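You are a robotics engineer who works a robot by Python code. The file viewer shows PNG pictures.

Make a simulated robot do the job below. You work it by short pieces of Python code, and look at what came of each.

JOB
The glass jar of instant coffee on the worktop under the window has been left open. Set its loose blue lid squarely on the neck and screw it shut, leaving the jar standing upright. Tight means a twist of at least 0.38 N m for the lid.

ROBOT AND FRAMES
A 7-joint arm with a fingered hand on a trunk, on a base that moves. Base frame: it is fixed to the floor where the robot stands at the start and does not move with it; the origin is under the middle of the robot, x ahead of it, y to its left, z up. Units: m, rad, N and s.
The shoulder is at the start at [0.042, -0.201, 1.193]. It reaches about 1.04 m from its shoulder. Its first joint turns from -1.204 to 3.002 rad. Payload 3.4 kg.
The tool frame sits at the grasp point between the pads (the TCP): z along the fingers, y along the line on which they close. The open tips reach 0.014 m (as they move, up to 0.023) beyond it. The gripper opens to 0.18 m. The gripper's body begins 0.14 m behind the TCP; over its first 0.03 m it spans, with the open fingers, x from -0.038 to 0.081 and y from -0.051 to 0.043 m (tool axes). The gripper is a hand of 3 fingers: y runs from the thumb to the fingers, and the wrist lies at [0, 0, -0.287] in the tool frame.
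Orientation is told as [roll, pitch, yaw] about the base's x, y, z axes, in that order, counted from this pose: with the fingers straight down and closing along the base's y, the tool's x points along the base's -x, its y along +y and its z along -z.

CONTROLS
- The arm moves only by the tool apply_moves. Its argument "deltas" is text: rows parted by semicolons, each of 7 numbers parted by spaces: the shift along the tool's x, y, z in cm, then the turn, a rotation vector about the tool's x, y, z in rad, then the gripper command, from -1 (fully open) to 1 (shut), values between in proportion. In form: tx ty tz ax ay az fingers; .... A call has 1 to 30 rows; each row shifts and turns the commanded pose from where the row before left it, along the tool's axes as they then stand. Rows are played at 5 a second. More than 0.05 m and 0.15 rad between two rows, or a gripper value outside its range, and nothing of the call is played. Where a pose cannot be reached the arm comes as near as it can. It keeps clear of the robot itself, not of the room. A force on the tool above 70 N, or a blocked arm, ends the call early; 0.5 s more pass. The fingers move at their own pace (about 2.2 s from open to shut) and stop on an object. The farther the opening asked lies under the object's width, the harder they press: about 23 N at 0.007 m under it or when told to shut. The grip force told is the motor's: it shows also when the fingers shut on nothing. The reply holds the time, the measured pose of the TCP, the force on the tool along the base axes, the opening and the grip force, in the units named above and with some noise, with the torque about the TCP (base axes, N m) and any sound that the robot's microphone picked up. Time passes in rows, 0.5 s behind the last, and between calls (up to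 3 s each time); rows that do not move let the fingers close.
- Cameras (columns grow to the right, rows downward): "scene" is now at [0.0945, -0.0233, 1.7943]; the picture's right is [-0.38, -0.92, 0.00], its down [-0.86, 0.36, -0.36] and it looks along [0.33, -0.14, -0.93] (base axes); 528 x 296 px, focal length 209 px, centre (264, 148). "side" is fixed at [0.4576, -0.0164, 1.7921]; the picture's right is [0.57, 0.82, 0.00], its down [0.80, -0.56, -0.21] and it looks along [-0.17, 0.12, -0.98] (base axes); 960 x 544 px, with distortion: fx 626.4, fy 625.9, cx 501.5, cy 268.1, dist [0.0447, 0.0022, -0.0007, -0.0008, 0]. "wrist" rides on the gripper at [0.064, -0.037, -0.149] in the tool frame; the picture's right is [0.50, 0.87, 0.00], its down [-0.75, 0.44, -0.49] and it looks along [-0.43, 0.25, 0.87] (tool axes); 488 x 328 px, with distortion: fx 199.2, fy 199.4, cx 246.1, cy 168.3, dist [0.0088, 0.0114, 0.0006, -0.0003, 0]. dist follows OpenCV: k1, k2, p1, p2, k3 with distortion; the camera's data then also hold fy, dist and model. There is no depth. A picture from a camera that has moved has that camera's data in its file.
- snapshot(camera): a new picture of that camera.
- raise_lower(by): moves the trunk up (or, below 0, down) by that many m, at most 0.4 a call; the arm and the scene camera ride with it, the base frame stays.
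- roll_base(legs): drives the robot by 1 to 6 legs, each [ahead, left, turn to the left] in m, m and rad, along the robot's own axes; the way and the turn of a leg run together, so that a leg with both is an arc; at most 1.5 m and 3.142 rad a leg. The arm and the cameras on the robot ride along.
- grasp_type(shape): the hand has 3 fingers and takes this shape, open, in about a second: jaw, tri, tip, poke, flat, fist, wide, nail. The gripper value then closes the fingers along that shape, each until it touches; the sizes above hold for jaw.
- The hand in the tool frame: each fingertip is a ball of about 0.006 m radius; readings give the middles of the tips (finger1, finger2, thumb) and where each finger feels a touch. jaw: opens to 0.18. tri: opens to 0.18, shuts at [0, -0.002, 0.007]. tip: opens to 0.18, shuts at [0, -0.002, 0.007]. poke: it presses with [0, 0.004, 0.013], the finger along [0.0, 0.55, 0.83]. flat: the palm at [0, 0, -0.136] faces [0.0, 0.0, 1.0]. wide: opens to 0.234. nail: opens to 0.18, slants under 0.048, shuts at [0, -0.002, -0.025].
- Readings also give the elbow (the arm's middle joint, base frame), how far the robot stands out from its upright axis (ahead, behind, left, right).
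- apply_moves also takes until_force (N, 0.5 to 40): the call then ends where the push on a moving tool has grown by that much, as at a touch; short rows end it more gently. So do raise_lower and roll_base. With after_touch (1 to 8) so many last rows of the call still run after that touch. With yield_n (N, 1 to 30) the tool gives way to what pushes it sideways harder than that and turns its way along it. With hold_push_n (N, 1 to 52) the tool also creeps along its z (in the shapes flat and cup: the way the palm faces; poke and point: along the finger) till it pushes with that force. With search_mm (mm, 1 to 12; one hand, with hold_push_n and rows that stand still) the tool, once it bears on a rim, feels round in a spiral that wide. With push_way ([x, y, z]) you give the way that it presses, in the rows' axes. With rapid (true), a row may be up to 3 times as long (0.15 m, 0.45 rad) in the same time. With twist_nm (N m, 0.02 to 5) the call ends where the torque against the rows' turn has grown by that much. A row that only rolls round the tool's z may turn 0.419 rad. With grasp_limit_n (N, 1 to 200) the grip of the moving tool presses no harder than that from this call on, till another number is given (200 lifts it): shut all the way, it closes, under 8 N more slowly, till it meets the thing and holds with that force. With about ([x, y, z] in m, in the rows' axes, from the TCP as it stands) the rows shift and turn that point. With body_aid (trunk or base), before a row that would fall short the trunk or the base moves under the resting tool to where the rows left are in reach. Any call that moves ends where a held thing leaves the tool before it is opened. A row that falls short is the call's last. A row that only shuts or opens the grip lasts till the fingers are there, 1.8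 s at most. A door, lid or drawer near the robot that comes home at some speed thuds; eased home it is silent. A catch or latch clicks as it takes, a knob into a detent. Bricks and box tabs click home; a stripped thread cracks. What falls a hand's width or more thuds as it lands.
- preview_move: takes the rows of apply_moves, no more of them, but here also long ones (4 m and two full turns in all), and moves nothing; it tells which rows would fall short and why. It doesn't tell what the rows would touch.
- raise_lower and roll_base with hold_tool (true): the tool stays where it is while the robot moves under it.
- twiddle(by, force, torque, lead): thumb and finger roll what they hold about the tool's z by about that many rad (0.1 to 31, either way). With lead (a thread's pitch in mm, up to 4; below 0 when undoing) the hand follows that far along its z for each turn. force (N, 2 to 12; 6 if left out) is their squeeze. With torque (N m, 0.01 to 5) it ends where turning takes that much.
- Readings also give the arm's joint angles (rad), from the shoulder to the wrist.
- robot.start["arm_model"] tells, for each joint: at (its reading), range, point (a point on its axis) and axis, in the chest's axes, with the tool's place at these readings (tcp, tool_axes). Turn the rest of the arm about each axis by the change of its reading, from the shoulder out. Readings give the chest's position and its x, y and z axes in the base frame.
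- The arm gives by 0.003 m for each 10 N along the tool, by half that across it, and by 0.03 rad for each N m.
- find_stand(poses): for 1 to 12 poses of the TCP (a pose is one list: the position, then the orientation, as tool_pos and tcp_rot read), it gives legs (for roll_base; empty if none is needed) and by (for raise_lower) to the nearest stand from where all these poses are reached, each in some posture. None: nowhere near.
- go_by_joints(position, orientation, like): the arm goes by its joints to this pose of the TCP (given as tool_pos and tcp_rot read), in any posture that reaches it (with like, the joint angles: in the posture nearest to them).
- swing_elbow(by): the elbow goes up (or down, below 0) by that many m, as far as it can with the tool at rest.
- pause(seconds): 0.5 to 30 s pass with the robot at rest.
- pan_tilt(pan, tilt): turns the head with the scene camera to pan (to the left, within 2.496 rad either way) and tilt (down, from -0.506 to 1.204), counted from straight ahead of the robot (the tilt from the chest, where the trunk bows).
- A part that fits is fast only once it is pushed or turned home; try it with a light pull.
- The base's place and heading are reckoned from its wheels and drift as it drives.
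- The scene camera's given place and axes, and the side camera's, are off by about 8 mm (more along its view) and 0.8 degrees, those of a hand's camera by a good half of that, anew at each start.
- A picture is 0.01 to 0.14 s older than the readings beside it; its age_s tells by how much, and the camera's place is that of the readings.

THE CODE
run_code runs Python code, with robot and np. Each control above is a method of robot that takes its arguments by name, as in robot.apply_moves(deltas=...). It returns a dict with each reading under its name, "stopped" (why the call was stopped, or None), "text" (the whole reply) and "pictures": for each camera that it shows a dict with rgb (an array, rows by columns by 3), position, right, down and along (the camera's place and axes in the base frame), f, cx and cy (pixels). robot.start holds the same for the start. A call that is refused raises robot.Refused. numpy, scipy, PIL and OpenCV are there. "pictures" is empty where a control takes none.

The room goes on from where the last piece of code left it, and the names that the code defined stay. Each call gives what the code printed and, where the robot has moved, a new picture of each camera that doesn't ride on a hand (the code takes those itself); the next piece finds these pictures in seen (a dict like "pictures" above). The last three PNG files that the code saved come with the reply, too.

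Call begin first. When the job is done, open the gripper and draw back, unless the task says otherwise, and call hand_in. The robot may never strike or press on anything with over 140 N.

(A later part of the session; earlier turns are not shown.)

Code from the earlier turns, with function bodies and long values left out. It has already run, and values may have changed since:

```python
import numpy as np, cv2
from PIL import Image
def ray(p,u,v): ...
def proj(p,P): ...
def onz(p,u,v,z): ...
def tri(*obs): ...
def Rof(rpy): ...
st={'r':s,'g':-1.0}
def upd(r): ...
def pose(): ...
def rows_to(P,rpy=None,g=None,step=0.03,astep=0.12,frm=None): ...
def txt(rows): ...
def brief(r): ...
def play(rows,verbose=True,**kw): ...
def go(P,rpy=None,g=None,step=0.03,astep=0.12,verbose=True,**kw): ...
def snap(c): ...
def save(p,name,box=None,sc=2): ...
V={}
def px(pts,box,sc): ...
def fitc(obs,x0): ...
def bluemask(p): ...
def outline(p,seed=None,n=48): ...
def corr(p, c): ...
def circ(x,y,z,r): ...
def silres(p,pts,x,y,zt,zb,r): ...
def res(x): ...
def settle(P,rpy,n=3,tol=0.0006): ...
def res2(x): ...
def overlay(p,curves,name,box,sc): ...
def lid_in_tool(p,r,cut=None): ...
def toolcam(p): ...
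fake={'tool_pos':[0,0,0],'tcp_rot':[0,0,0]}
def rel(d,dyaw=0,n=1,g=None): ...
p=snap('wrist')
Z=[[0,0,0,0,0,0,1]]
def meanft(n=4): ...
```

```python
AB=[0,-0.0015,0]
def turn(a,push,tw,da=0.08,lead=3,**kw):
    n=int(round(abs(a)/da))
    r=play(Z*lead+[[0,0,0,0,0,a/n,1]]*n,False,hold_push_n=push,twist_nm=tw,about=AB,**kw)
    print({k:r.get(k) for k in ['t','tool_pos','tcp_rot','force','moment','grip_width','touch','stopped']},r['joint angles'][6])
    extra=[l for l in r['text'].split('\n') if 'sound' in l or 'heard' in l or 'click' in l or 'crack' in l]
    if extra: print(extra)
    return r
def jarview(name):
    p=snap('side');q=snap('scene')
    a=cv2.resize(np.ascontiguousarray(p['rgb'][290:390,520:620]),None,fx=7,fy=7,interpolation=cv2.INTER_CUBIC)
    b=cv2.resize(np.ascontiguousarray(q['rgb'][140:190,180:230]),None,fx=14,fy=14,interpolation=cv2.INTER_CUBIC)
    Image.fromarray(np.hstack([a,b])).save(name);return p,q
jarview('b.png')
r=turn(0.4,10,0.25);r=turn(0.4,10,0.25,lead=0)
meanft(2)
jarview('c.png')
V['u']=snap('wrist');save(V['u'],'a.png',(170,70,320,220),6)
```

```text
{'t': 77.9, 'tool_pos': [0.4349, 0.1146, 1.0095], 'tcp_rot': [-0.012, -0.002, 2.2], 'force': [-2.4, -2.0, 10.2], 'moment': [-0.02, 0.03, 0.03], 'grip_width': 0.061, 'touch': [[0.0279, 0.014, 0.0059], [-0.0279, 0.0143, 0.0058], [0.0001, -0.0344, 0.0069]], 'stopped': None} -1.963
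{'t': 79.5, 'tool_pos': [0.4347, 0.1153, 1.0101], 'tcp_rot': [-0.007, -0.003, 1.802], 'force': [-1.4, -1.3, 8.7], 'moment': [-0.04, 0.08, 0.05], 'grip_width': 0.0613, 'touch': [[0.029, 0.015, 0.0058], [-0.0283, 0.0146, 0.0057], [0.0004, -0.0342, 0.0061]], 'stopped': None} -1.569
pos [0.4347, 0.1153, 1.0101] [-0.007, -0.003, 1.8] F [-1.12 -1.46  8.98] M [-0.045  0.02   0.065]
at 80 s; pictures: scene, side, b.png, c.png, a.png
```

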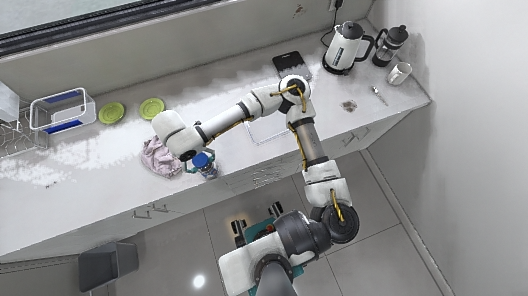

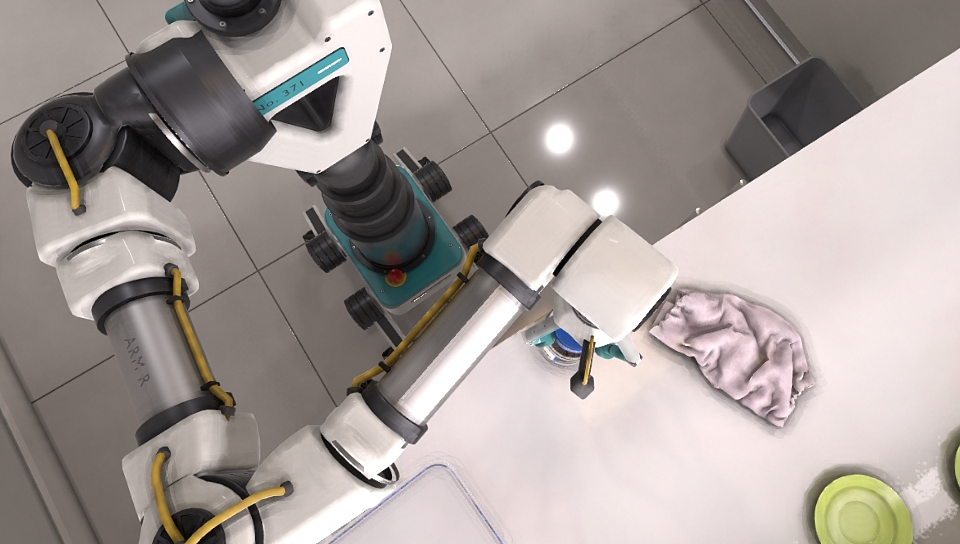

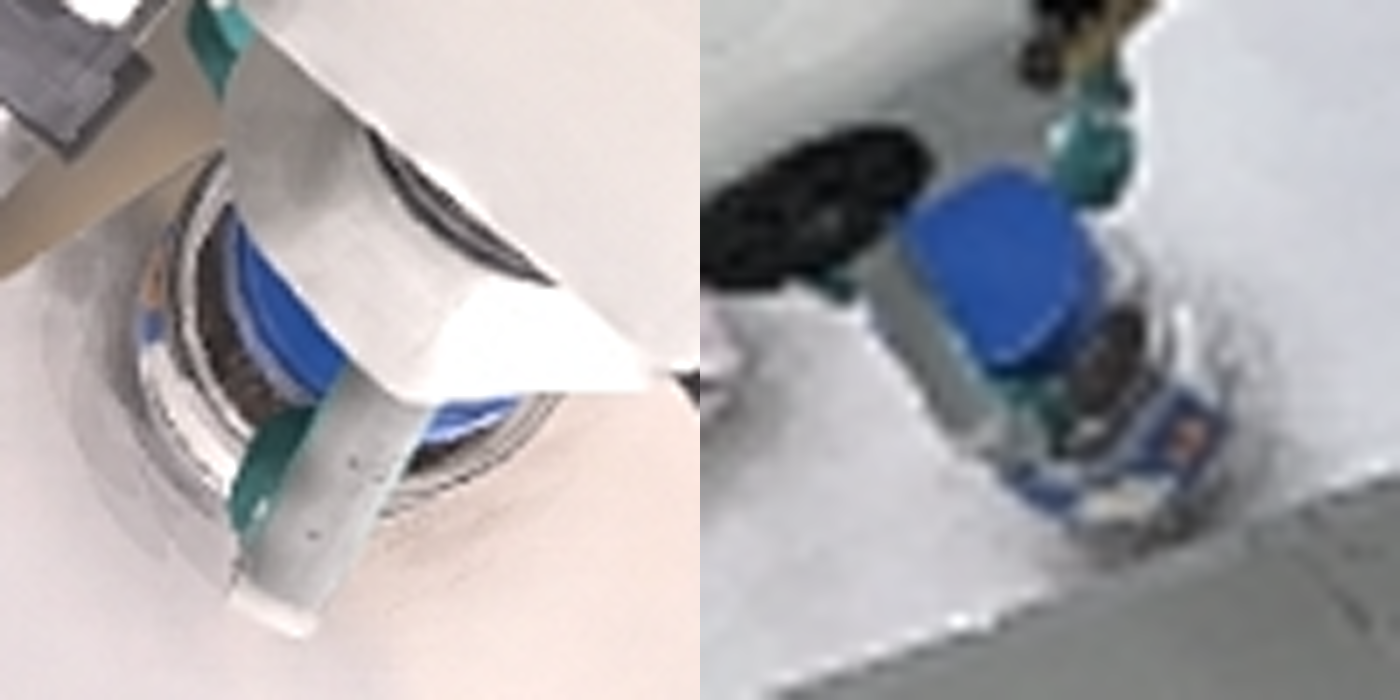

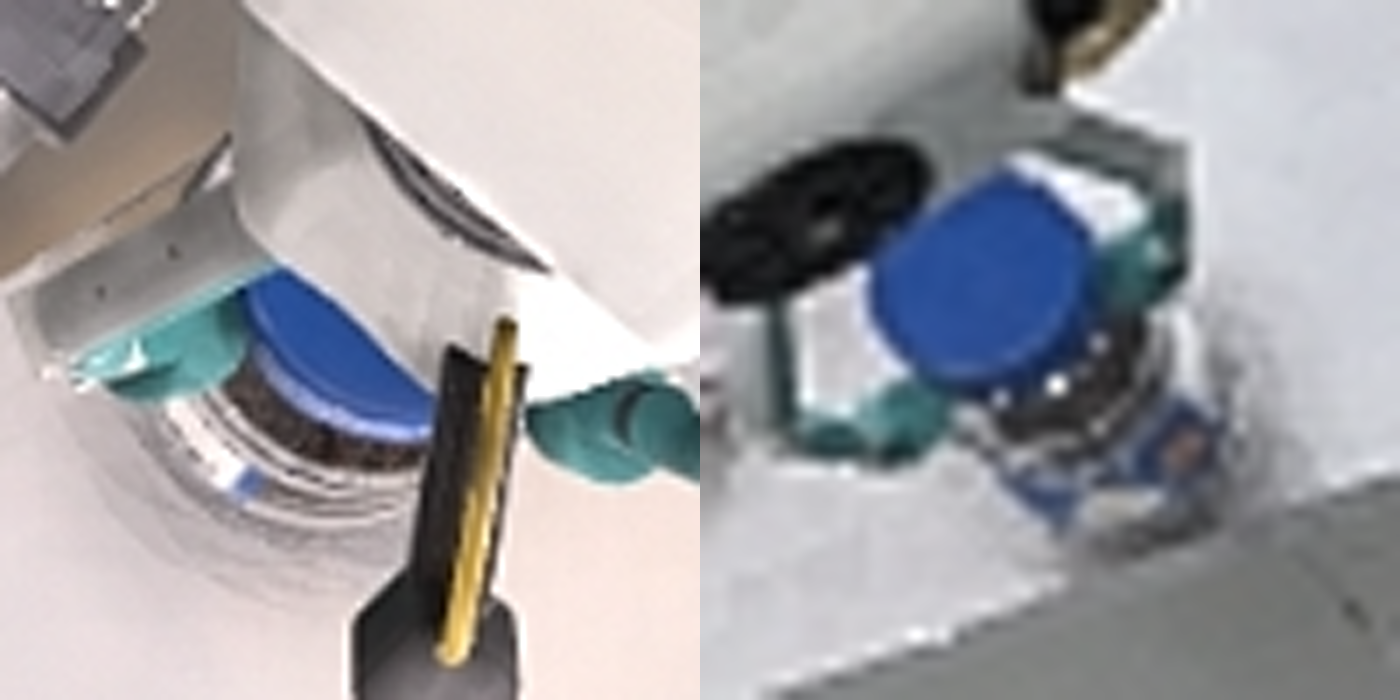

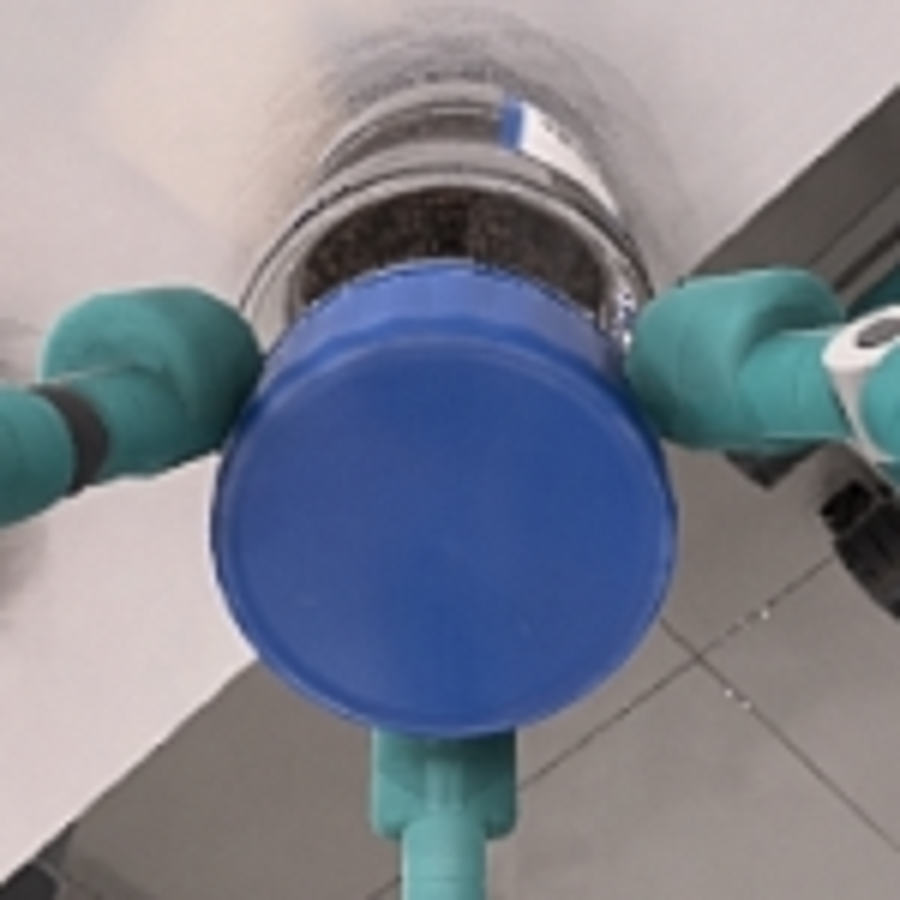

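```python
for i in range(3):
    r=turn(0.64,13,0.2,lead=0)
    if r['stopped'] or r['moment'][2]>0.17 or np.hypot(*r['force'][:2])>6: break
meanft(2)
jarview('c.png')
V['u']=snap('wrist');save(V['u'],'a.png',(170,70,320,220),6)
```

```text
{'t': 82.7, 'tool_pos': [0.4344, 0.1163, 1.008], 'tcp_rot': [-0.005, -0.006, 1.162], 'force': [-0.7, -0.2, 11.6], 'moment': [0.0, 0.01, 0.09], 'grip_width': 0.0617, 'touch': [[0.0282, 0.015, 0.0062], [-0.0291, 0.0136, 0.0061], [-0.0004, -0.0337, 0.0058]], 'stopped': None} -0.932
{'t': 84.9, 'tool_pos': [0.4359, 0.1168, 1.0082], 'tcp_rot': [0.002, -0.009, 0.526], 'force': [-1.3, -0.4, 13.1], 'moment': [-0.09, -0.01, 0.05], 'grip_width': 0.0618, 'touch': [[0.028, 0.015, 0.0058], [-0.0285, 0.0134, 0.0055], [0.0004, -0.034, 0.0058]], 'stopped': None} -0.302
{'t': 87.0, 'tool_pos': [0.4368, 0.1182, 1.0086], 'tcp_rot': [0.006, -0.003, -0.115], 'force': [-0.4, -1.0, 10.8], 'moment': [-0.05, 0.0, 0.06], 'grip_width': 0.0615, 'touch': [[0.028, 0.0141, 0.0062], [-0.028, 0.014, 0.0055], [0.0, -0.0341, 0.0056]], 'stopped': None} 0.328
pos [0.4368, 0.1182, 1.0086] [0.01, -0.003, -0.116] F [-0.12 -0.2  10.36] M [-0.085 -0.02   0.07 ]
at 88 s; pictures: scene, side, c.png, a.png
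```

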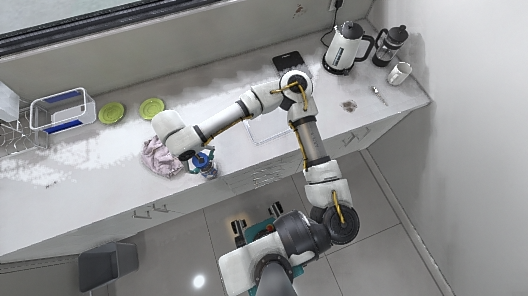

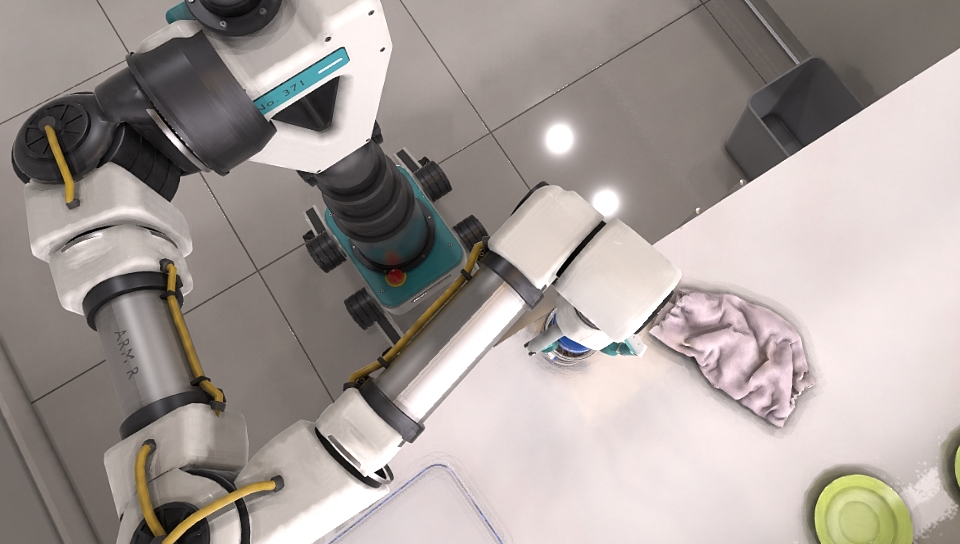

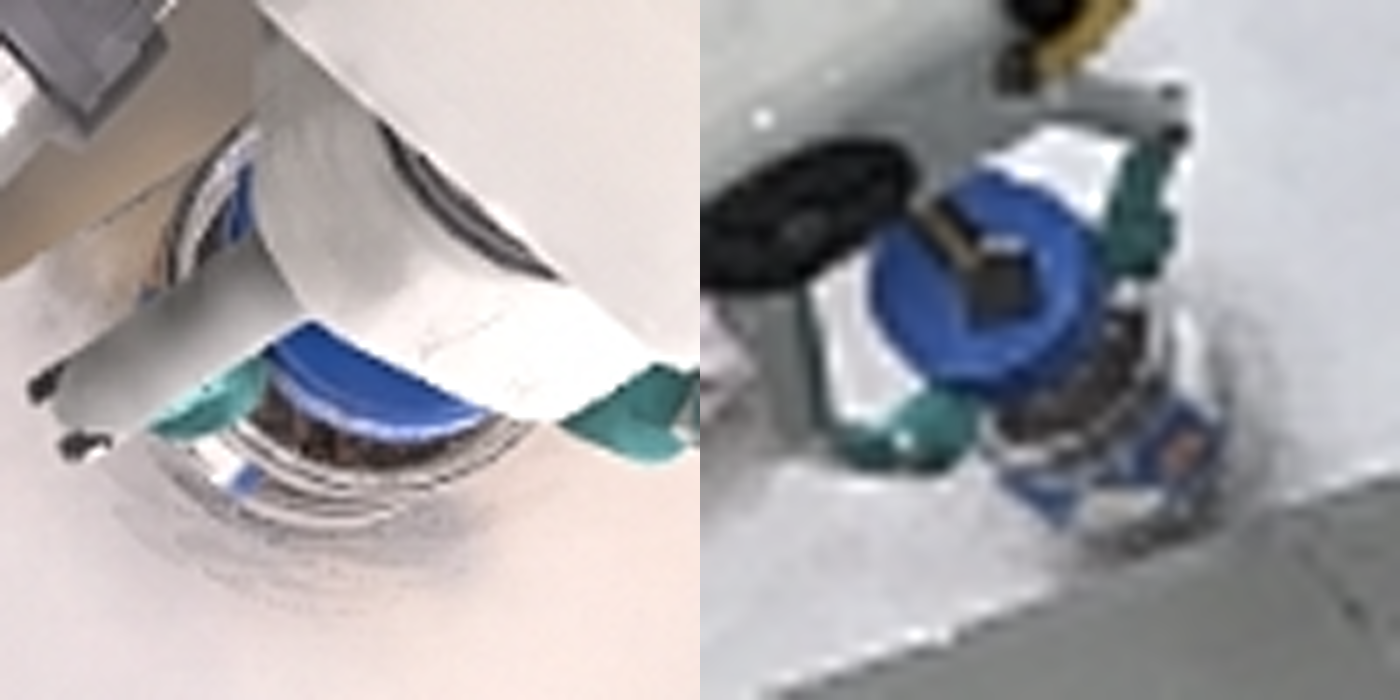

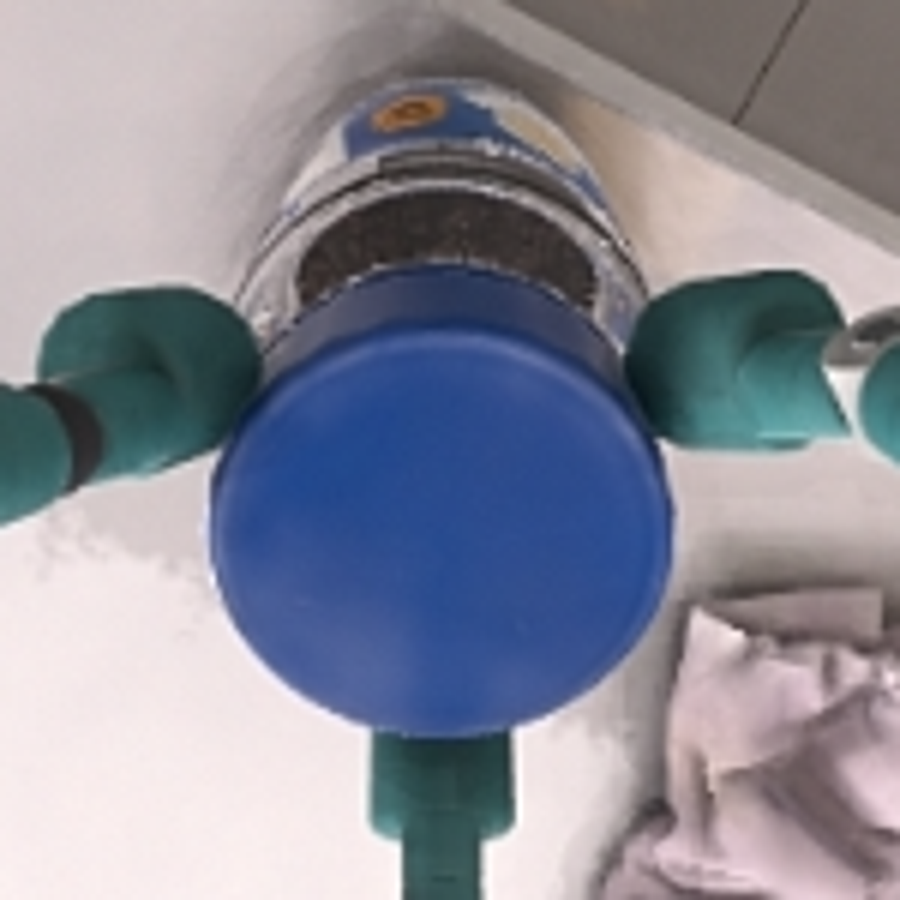

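```python
for i in range(4):
    r=turn(0.56,16,0.15,lead=0)
    if r['stopped'] or r['moment'][2]>0.16 or np.hypot(*r['force'][:2])>6: break
meanft(2)
jarview('c.png')
V['u']=snap('wrist');save(V['u'],'a.png',(170,70,320,220),6)
```

```text
{'t': 90.0, 'tool_pos': [0.4379, 0.1171, 1.0074], 'tcp_rot': [0.005, -0.002, -0.674], 'force': [0.1, -1.6, 15.8], 'moment': [-0.08, 0.09, 0.07], 'grip_width': 0.0616, 'touch': [[0.0282, 0.0132, 0.0059], [-0.0279, 0.0139, 0.0064], [-0.0003, -0.0342, 0.0058]], 'stopped': None} 0.88
{'t': 92.2, 'tool_pos': [0.4379, 0.1152, 1.0064], 'tcp_rot': [0.008, 0.0, -1.232], 'force': [-0.5, -1.7, 14.7], 'moment': [-0.1, 0.05, 0.06], 'grip_width': 0.0616, 'touch': [[0.0278, 0.0146, 0.0063], [-0.0291, 0.0137, 0.0055], [0.0002, -0.0334, 0.0065]], 'stopped': None} 1.433
{'t': 94.1, 'tool_pos': [0.4385, 0.1157, 1.0057], 'tcp_rot': [0.006, 0.003, -1.793], 'force': [-1.0, -1.5, 15.7], 'moment': [-0.07, 0.12, 0.18], 'grip_width': 0.062, 'touch': [[0.0277, 0.0139, 0.0066], [-0.0277, 0.0142, 0.0058], [0.0001, -0.034, 0.0053]], 'stopped': None} 1.981
pos [0.4385, 0.1156, 1.0057] [0.006, 0.003, -1.795] F [-1.16 -1.72 15.45] M [-0.055  0.09   0.185]
at 95 s; pictures: scene, side, c.png, a.png
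```

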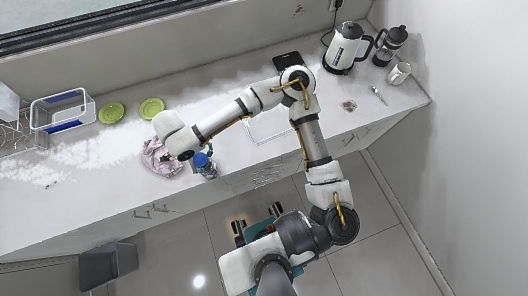

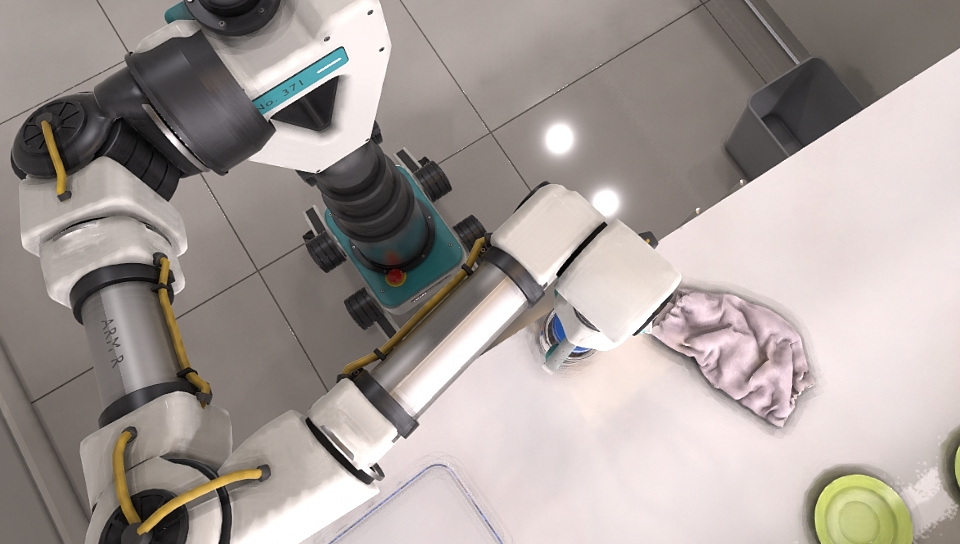

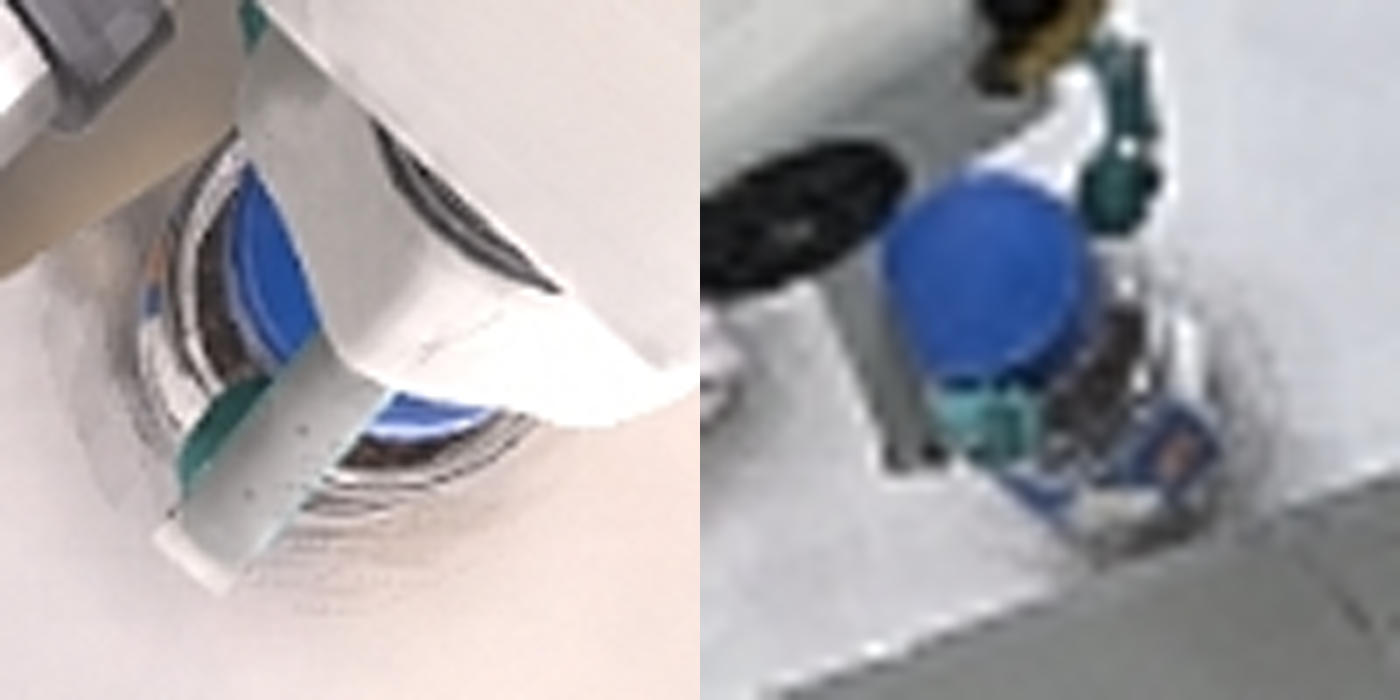

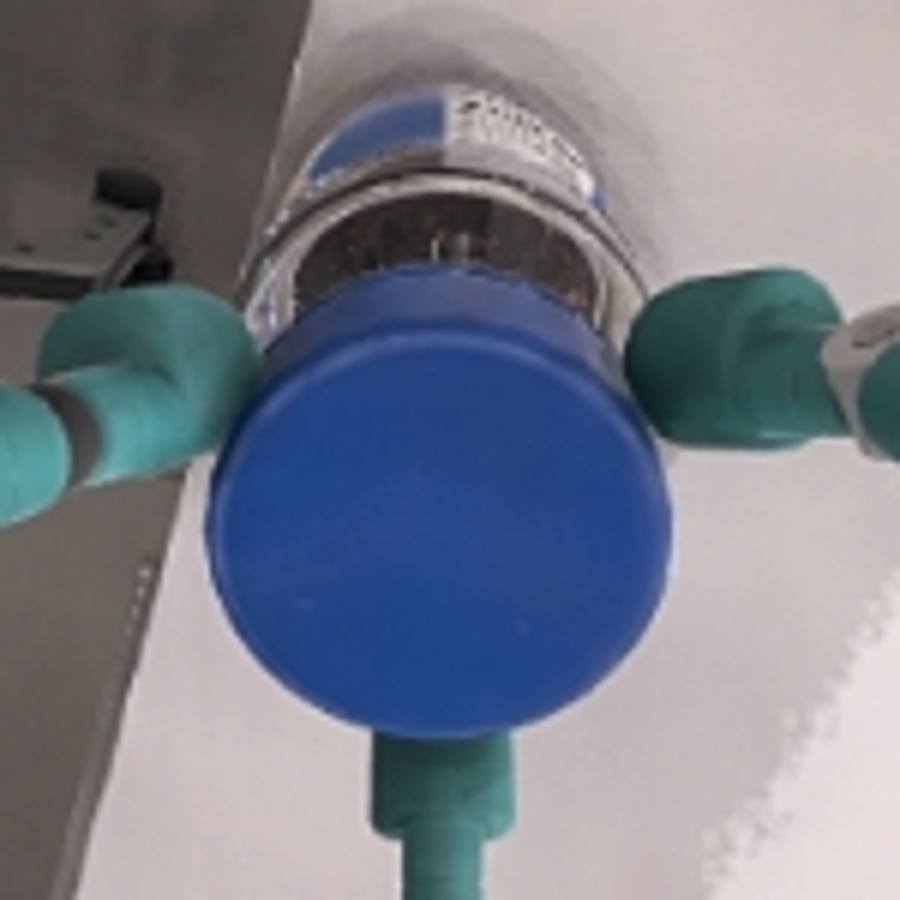

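```python
def lidtop(p):
    return lid_in_tool(toolcam(p),fake)
print(lidtop(V['u']))
for f in (24,32):
    r=play(Z*8,hold_push_n=f);print(r['touch'],r['fingertips'])
    meanft(2);p=snap('wrist');print(lidtop(p))
V['v']=p;save(V['v'],'a.png',(170,70,320,220),6)
```

```text
(array([ 0.0007, -0.0009,  0.    ]), array([-0.0007, -0.0009,  0.0319]), np.float64(0.48))
{'t': 96.9, 'tool_pos': [0.438, 0.1158, 1.0048], 'tcp_rot': [0.008, 0.005, -1.795], 'force': [-3.4, -2.3, 24.7], 'moment': [-0.04, 0.08, 0.1], 'grip_width': 0.0618, 'finger_force': 22.5, 'joint angles': [1.932, 0.204, -1.604, 1.981, 1.843, -1.485, 1.984], 'stopped': None}
[[0.0282, 0.0148, 0.0068], [-0.0282, 0.0145, 0.0052], [-0.0003, -0.0336, 0.006]] [[0.0304, 0.0166, 0.0062], [-0.0298, 0.0168, 0.0067], [-0.0011, -0.0358, 0.0066]]
pos [0.438, 0.1158, 1.0048] [0.008, 0.005, -1.795] F [-3.72 -2.2  23.99] M [-0.055  0.095  0.095]
(array([0.0004, 0.0002, 0.    ]), array([-0.0004,  0.0002,  0.0321]), np.float64(0.43))
{'t': 99.7, 'tool_pos': [0.4369, 0.1166, 1.0048], 'tcp_rot': [0.009, 0.007, -1.795], 'force': [-3.9, -4.1, 30.7], 'moment': [-0.09, 0.09, 0.14], 'grip_width': 0.0618, 'finger_force': 22.7, 'joint angles': [1.929, 0.202, -1.604, 1.977, 1.84, -1.484, 1.984], 'stopped': None}
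[[0.028, 0.0146, 0.0065], [-0.0283, 0.0158, 0.0058], [0.0005, -0.0333, 0.006]] [[0.0304, 0.0166, 0.0062], [-0.0303, 0.0177, 0.0061], [-0.0011, -0.0358, 0.0066]]
pos [0.4369, 0.1166, 1.0049] [0.009, 0.007, -1.795] F [-4.36 -3.22 31.48] M [-0.07   0.125  0.105]
(array([0.0001, 0.0005, 0.    ]), array([-0.0001,  0.0005,  0.0322]), np.float64(0.46))
at 101 s; pictures: scene, side, a.png
```

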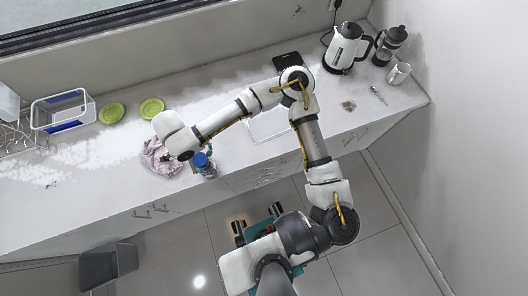

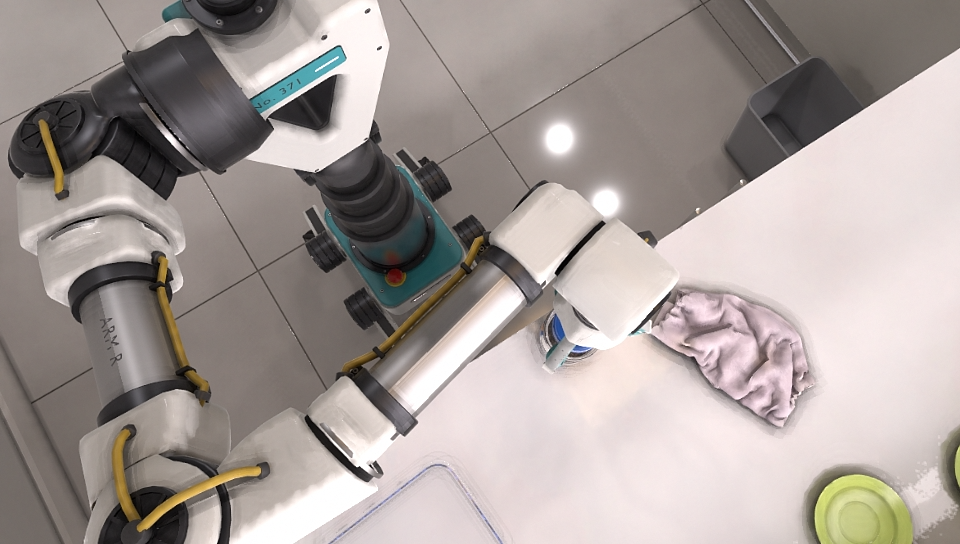

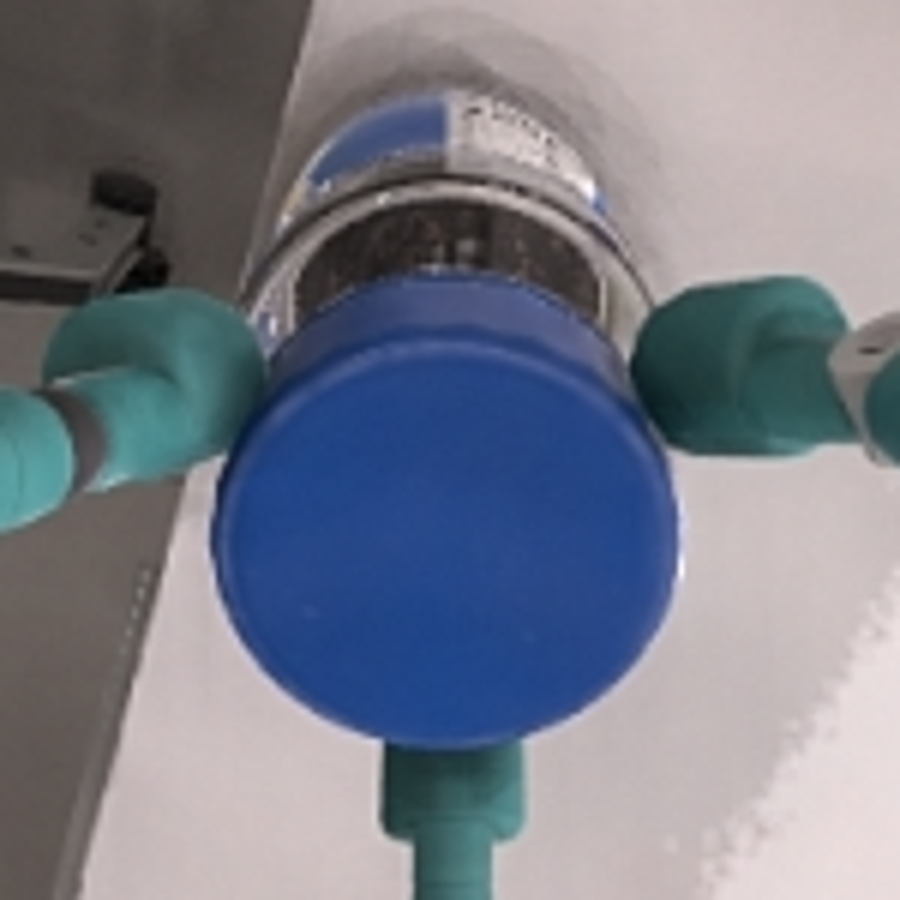

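```python
r=play(rel([-0.0014,-0.0011,0],n=3)+Z*4,hold_push_n=32);meanft(2)
r=play(Z*8,hold_push_n=42);print(r['touch'],r['fingertips'])
meanft(2);p=snap('wrist');print(lidtop(p))
V['w']=p;save(p,'a.png',(170,70,320,220),6)
jarview('b.png');
```

```text
{'t': 102.3, 'tool_pos': [0.4374, 0.1154, 1.0055], 'tcp_rot': [0.01, 0.007, -1.798], 'force': [-3.1, -1.0, 32.6], 'moment': [-0.05, 0.01, 0.03], 'grip_width': 0.0622, 'finger_force': 23.0, 'joint angles': [1.93, 0.208, -1.604, 1.988, 1.836, -1.482, 1.991], 'stopped': None}
pos [0.4374, 0.1154, 1.0055] [0.01, 0.007, -1.798] F [-2.   -0.76 31.56] M [-0.095  0.075  0.075]
{'t': 105.1, 'tool_pos': [0.4373, 0.115, 1.0032], 'tcp_rot': [0.01, 0.012, -1.796], 'force': [-1.8, -1.7, 41.6], 'moment': [-0.07, 0.02, 0.02], 'grip_width': 0.0624, 'finger_force': 23.2, 'joint angles': [1.925, 0.209, -1.604, 1.988, 1.831, -1.478, 1.99], 'stopped': None}
[[0.0291, 0.0163, 0.0061], [-0.0273, 0.0158, 0.0064], [0.0003, -0.0321, 0.0044]] [[0.0309, 0.0182, 0.0065], [-0.0303, 0.0177, 0.0061], [-0.0002, -0.0351, 0.004]]
pos [0.4373, 0.115, 1.0032] [0.01, 0.012, -1.796] F [-2.17 -1.65 41.58] M [-0.065  0.075  0.045]
(array([0.0001, 0.0015, 0.    ]), array([-0.0001,  0.0015,  0.0324]), np.float64(0.66))
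at 106 s; pictures: scene, side, a.png, b.png
```

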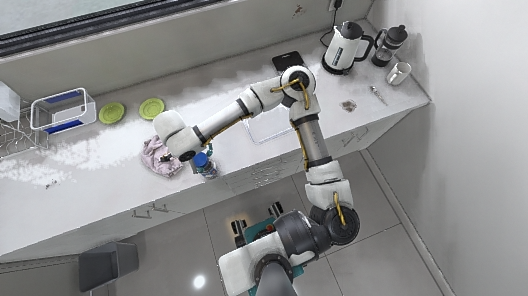

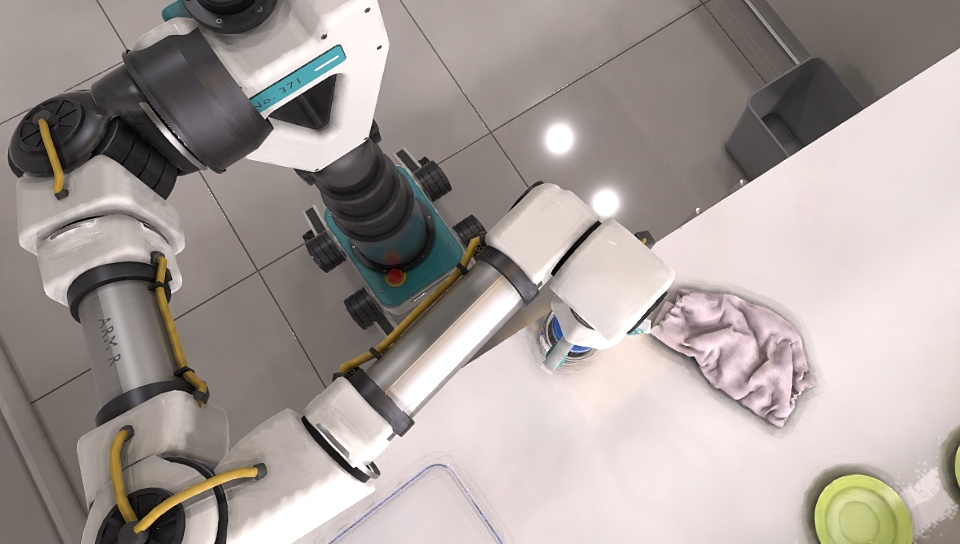

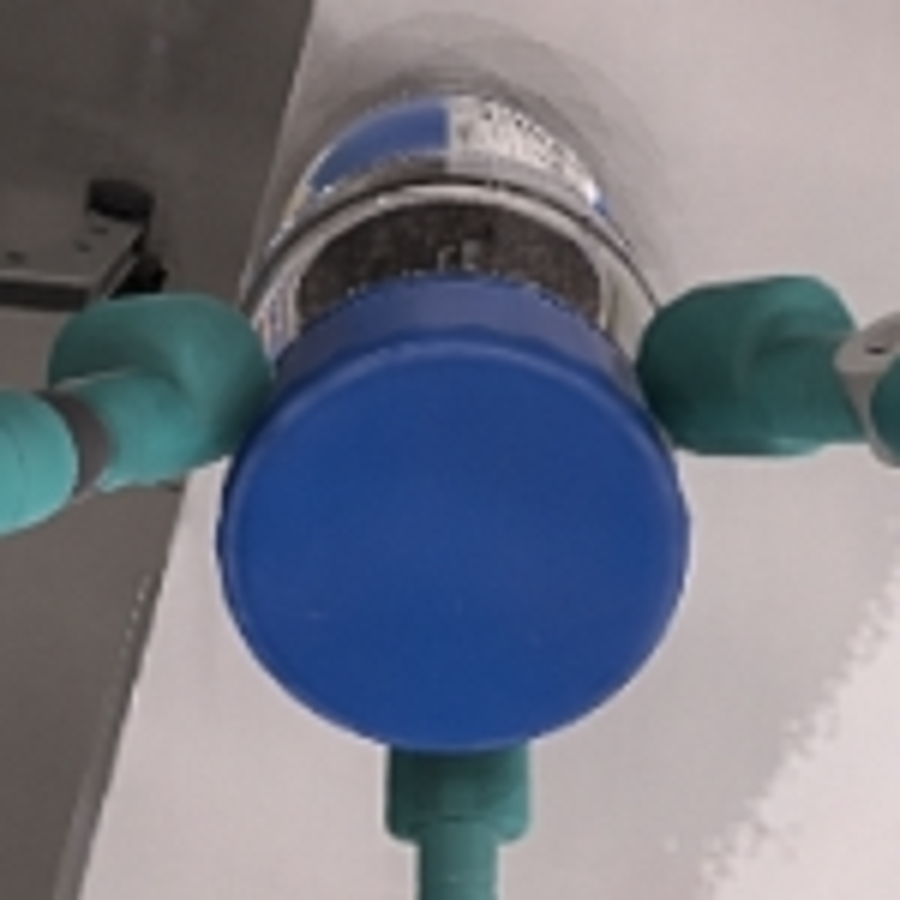

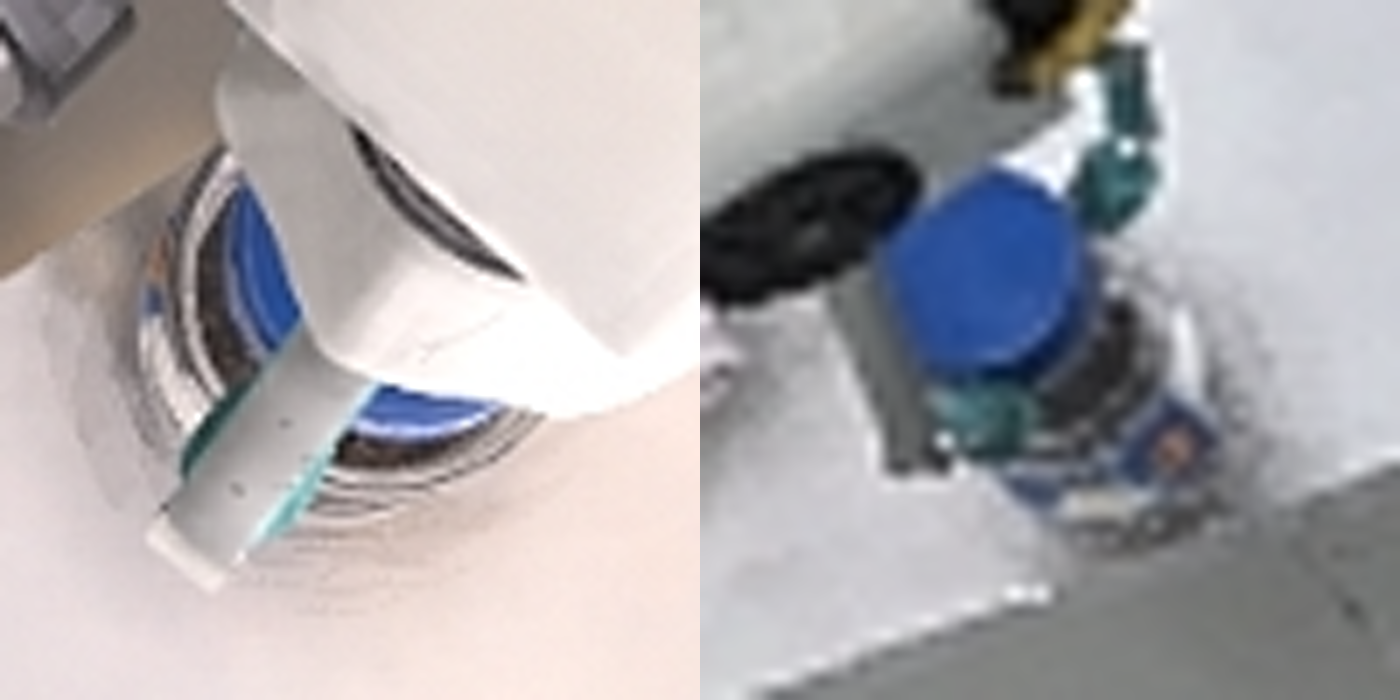

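```python
AB=[0,0.0003,0]
for i in range(3):
    m=st['r']['moment'][2]
    r=turn(0.10,42,max(0.08,0.52-m),da=0.02,lead=0)
    f,m=meanft(2)
    if r['stopped'] or m[2]>0.46 or np.hypot(*f[:2])>7: break
p=snap('wrist');print(lidtop(p))
V['x']=p;save(p,'a.png',(170,70,320,220),6)
jarview('b.png');
```

```text
{'t': 107.5, 'tool_pos': [0.436, 0.1148, 1.0036], 'tcp_rot': [0.004, 0.017, -1.887], 'force': [-4.1, -4.0, 41.4], 'moment': [0.01, 0.01, 0.21], 'grip_width': 0.0626, 'touch': [[0.0302, 0.0151, 0.0056], [-0.0262, 0.0181, 0.0055], [0.0001, -0.0312, 0.0058]], 'stopped': None} 2.077
pos [0.436, 0.1148, 1.0036] [0.005, 0.018, -1.888] F [-3.97 -4.11 41.5 ] M [-0.015  0.05   0.23 ]
{'t': 110.0, 'tool_pos': [0.4364, 0.1154, 1.003], 'tcp_rot': [0.01, 0.021, -1.986], 'force': [-4.8, -4.5, 41.6], 'moment': [0.01, 0.05, 0.33], 'grip_width': 0.0626, 'touch': [[0.0309, 0.0145, 0.0061], [-0.025, 0.018, 0.0056], [0.0004, -0.0315, 0.0048]], 'stopped': None} 2.182
pos [0.4364, 0.1154, 1.003] [0.009, 0.021, -1.988] F [-4.93 -5.06 42.44] M [0.015 0.085 0.325]
(array([0.0013, 0.0017, 0.    ]), array([-0.0013,  0.0017,  0.0326]), np.float64(0.5))
at 111 s; pictures: scene, side, a.png, b.png
```

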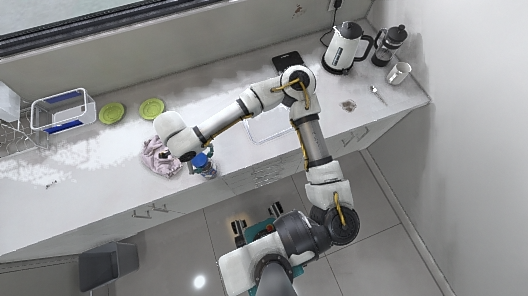

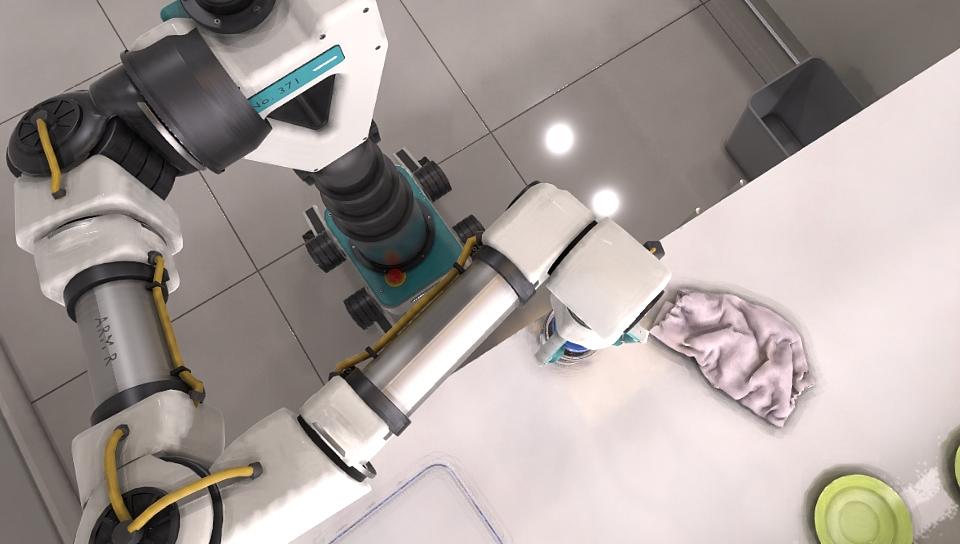

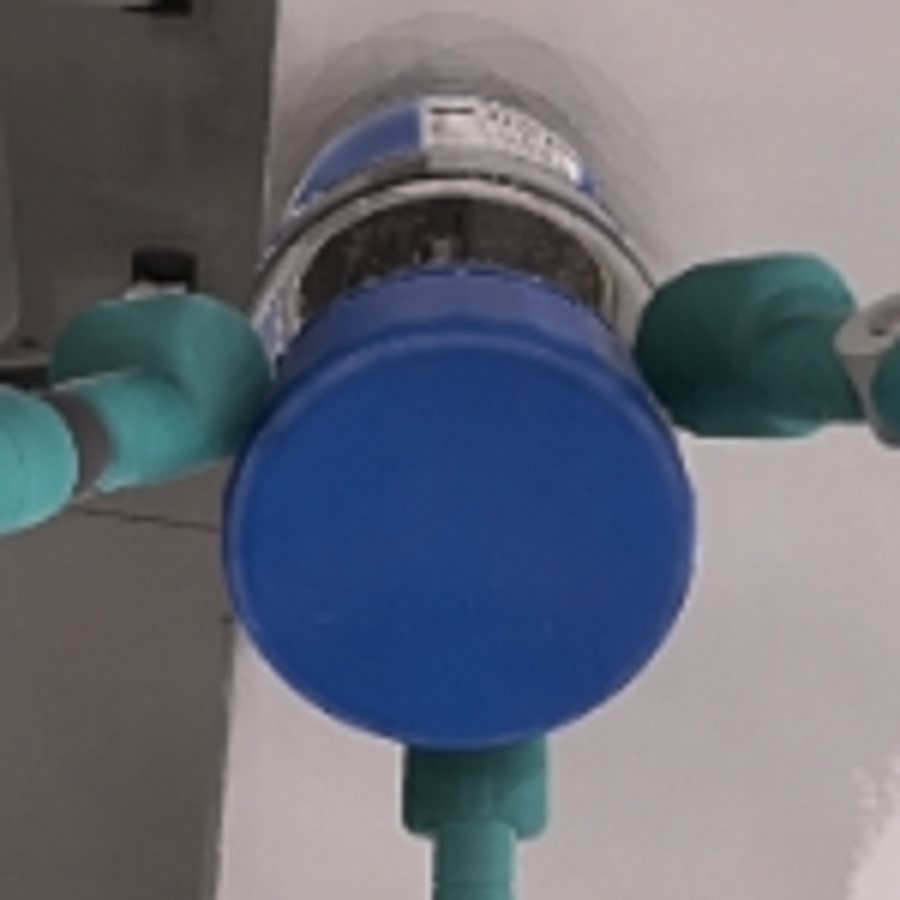

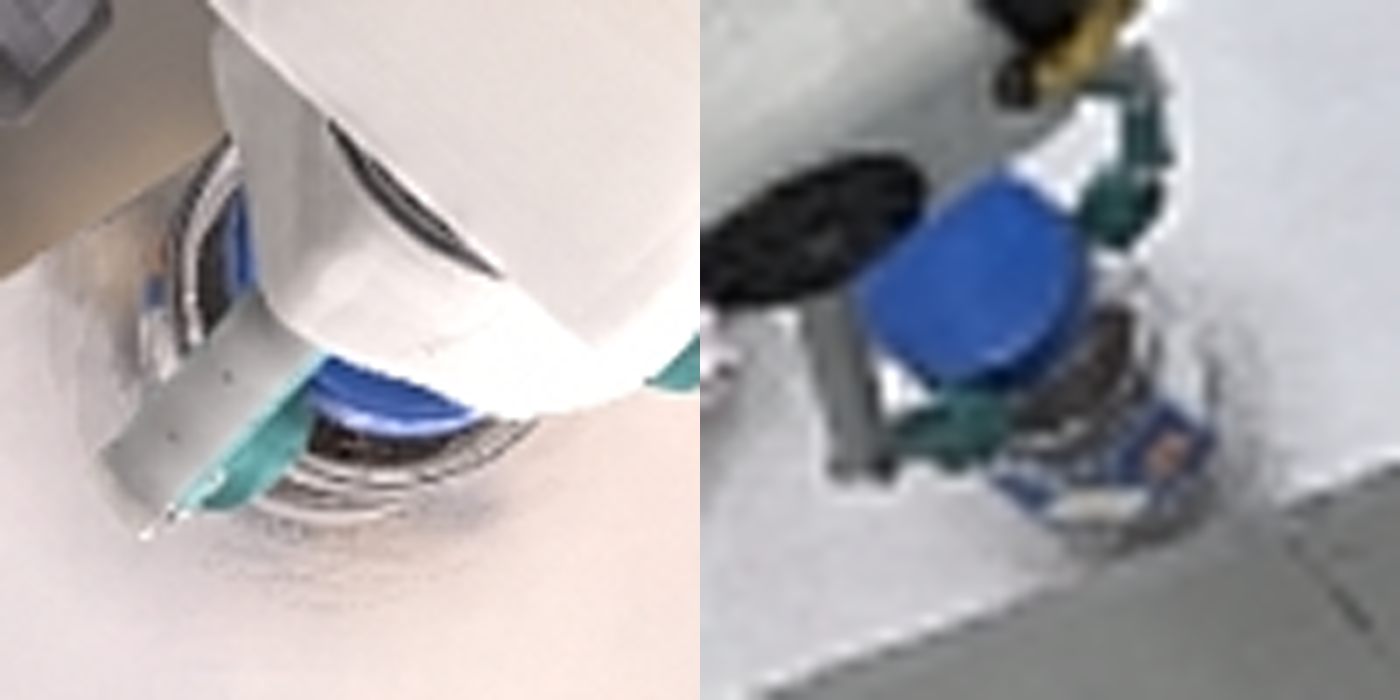

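```python
def relieve(f,push):
    d=np.clip(np.array(f[:2])*0.00035,-0.002,0.002)
    play(rel([d[0],d[1],0],n=3)+Z*2,False,hold_push_n=push);return meanft(2)
f,m=relieve(f,44)
AB=[0.001,0.0015,0]
for i in range(4):
    r=turn(0.07,44,max(0.08,0.54-m[2]),da=0.0175,lead=0)
    f,m=meanft(2)
    if r['stopped'] or m[2]>0.47: break
    if np.hypot(*f[:2])>4.5: f,m=relieve(f,44)
p=snap('wrist');print(lidtop(p))
V['y']=p;save(p,'a.png',(170,70,320,220),6)
jarview('b.png');
```

```text
pos [0.436, 0.1149, 1.0027] [0.004, 0.019, -1.99] F [-3.5  -1.94 43.42] M [0.065 0.045 0.23 ]
{'t': 114.5, 'tool_pos': [0.4342, 0.1126, 1.0023], 'tcp_rot': [0.003, 0.021, -2.055], 'force': [-3.3, -4.3, 43.9], 'moment': [0.15, -0.01, 0.32], 'grip_width': 0.0631, 'touch': [[0.0319, 0.0133, 0.0048], [-0.0231, 0.0203, 0.0052], [0.0002, -0.0324, 0.0056]], 'stopped': None} 2.25
pos [0.4342, 0.1126, 1.0023] [0.004, 0.024, -2.059] F [-4.16 -3.34 43.62] M [ 0.14  -0.045  0.365]
pos [0.4338, 0.1124, 1.0022] [0.004, 0.026, -2.061] F [-2.12 -1.93 43.71] M [ 0.165 -0.035  0.29 ]
{'t': 118.8, 'tool_pos': [0.433, 0.1136, 1.0039], 'tcp_rot': [0.003, 0.026, -2.12], 'force': [-3.1, -2.6, 44.1], 'moment': [0.21, -0.09, 0.38], 'grip_width': 0.0632, 'touch': [[0.0342, 0.0122, 0.005], [-0.0204, 0.0217, 0.0046], [0.0012, -0.0314, 0.0049]], 'stopped': None} 2.318
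pos [0.433, 0.1136, 1.0039] [0.003, 0.026, -2.122] F [-2.94 -3.01 43.54] M [ 0.215 -0.05   0.375]
{'t': 121.0, 'tool_pos': [0.4326, 0.1135, 1.0038], 'tcp_rot': [-0.001, 0.022, -2.191], 'force': [-4.3, -3.3, 42.8], 'moment': [0.29, -0.11, 0.5], 'grip_width': 0.0631, 'touch': [[0.035, 0.0121, 0.0048], [-0.0203, 0.0207, 0.0041], [0.0015, -0.0311, 0.0057]], 'stopped': None} 2.388
pos [0.4326, 0.1135, 1.0038] [0.001, 0.022, -2.191] F [-4.49 -2.88 43.68] M [ 0.275 -0.08   0.45 ]
pos [0.4336, 0.1129, 1.0018] [0.002, 0.024, -2.196] F [-2.34 -1.74 43.53] M [ 0.26  -0.09   0.405]
{'t': 125.5, 'tool_pos': [0.4319, 0.1116, 1.0023], 'tcp_rot': [-0.001, 0.028, -2.262], 'force': [-4.2, -2.3, 42.5], 'moment': [0.28, -0.12, 0.52], 'grip_width': 0.0631, 'touch': [[0.0376, 0.0112, 0.005], [-0.0194, 0.0229, 0.0045], [0.0008, -0.0308, 0.0042]], 'stopped': None} 2.463
pos [0.4319, 0.1116, 1.0023] [0.001, 0.028, -2.264] F [-4.01 -1.92 43.15] M [ 0.29  -0.095  0.485]
(array([0.0052, 0.0025, 0.    ]), array([-0.0052,  0.0025,  0.0329]), np.float64(0.88))
at 126 s; pictures: scene, side, a.png, b.png
```

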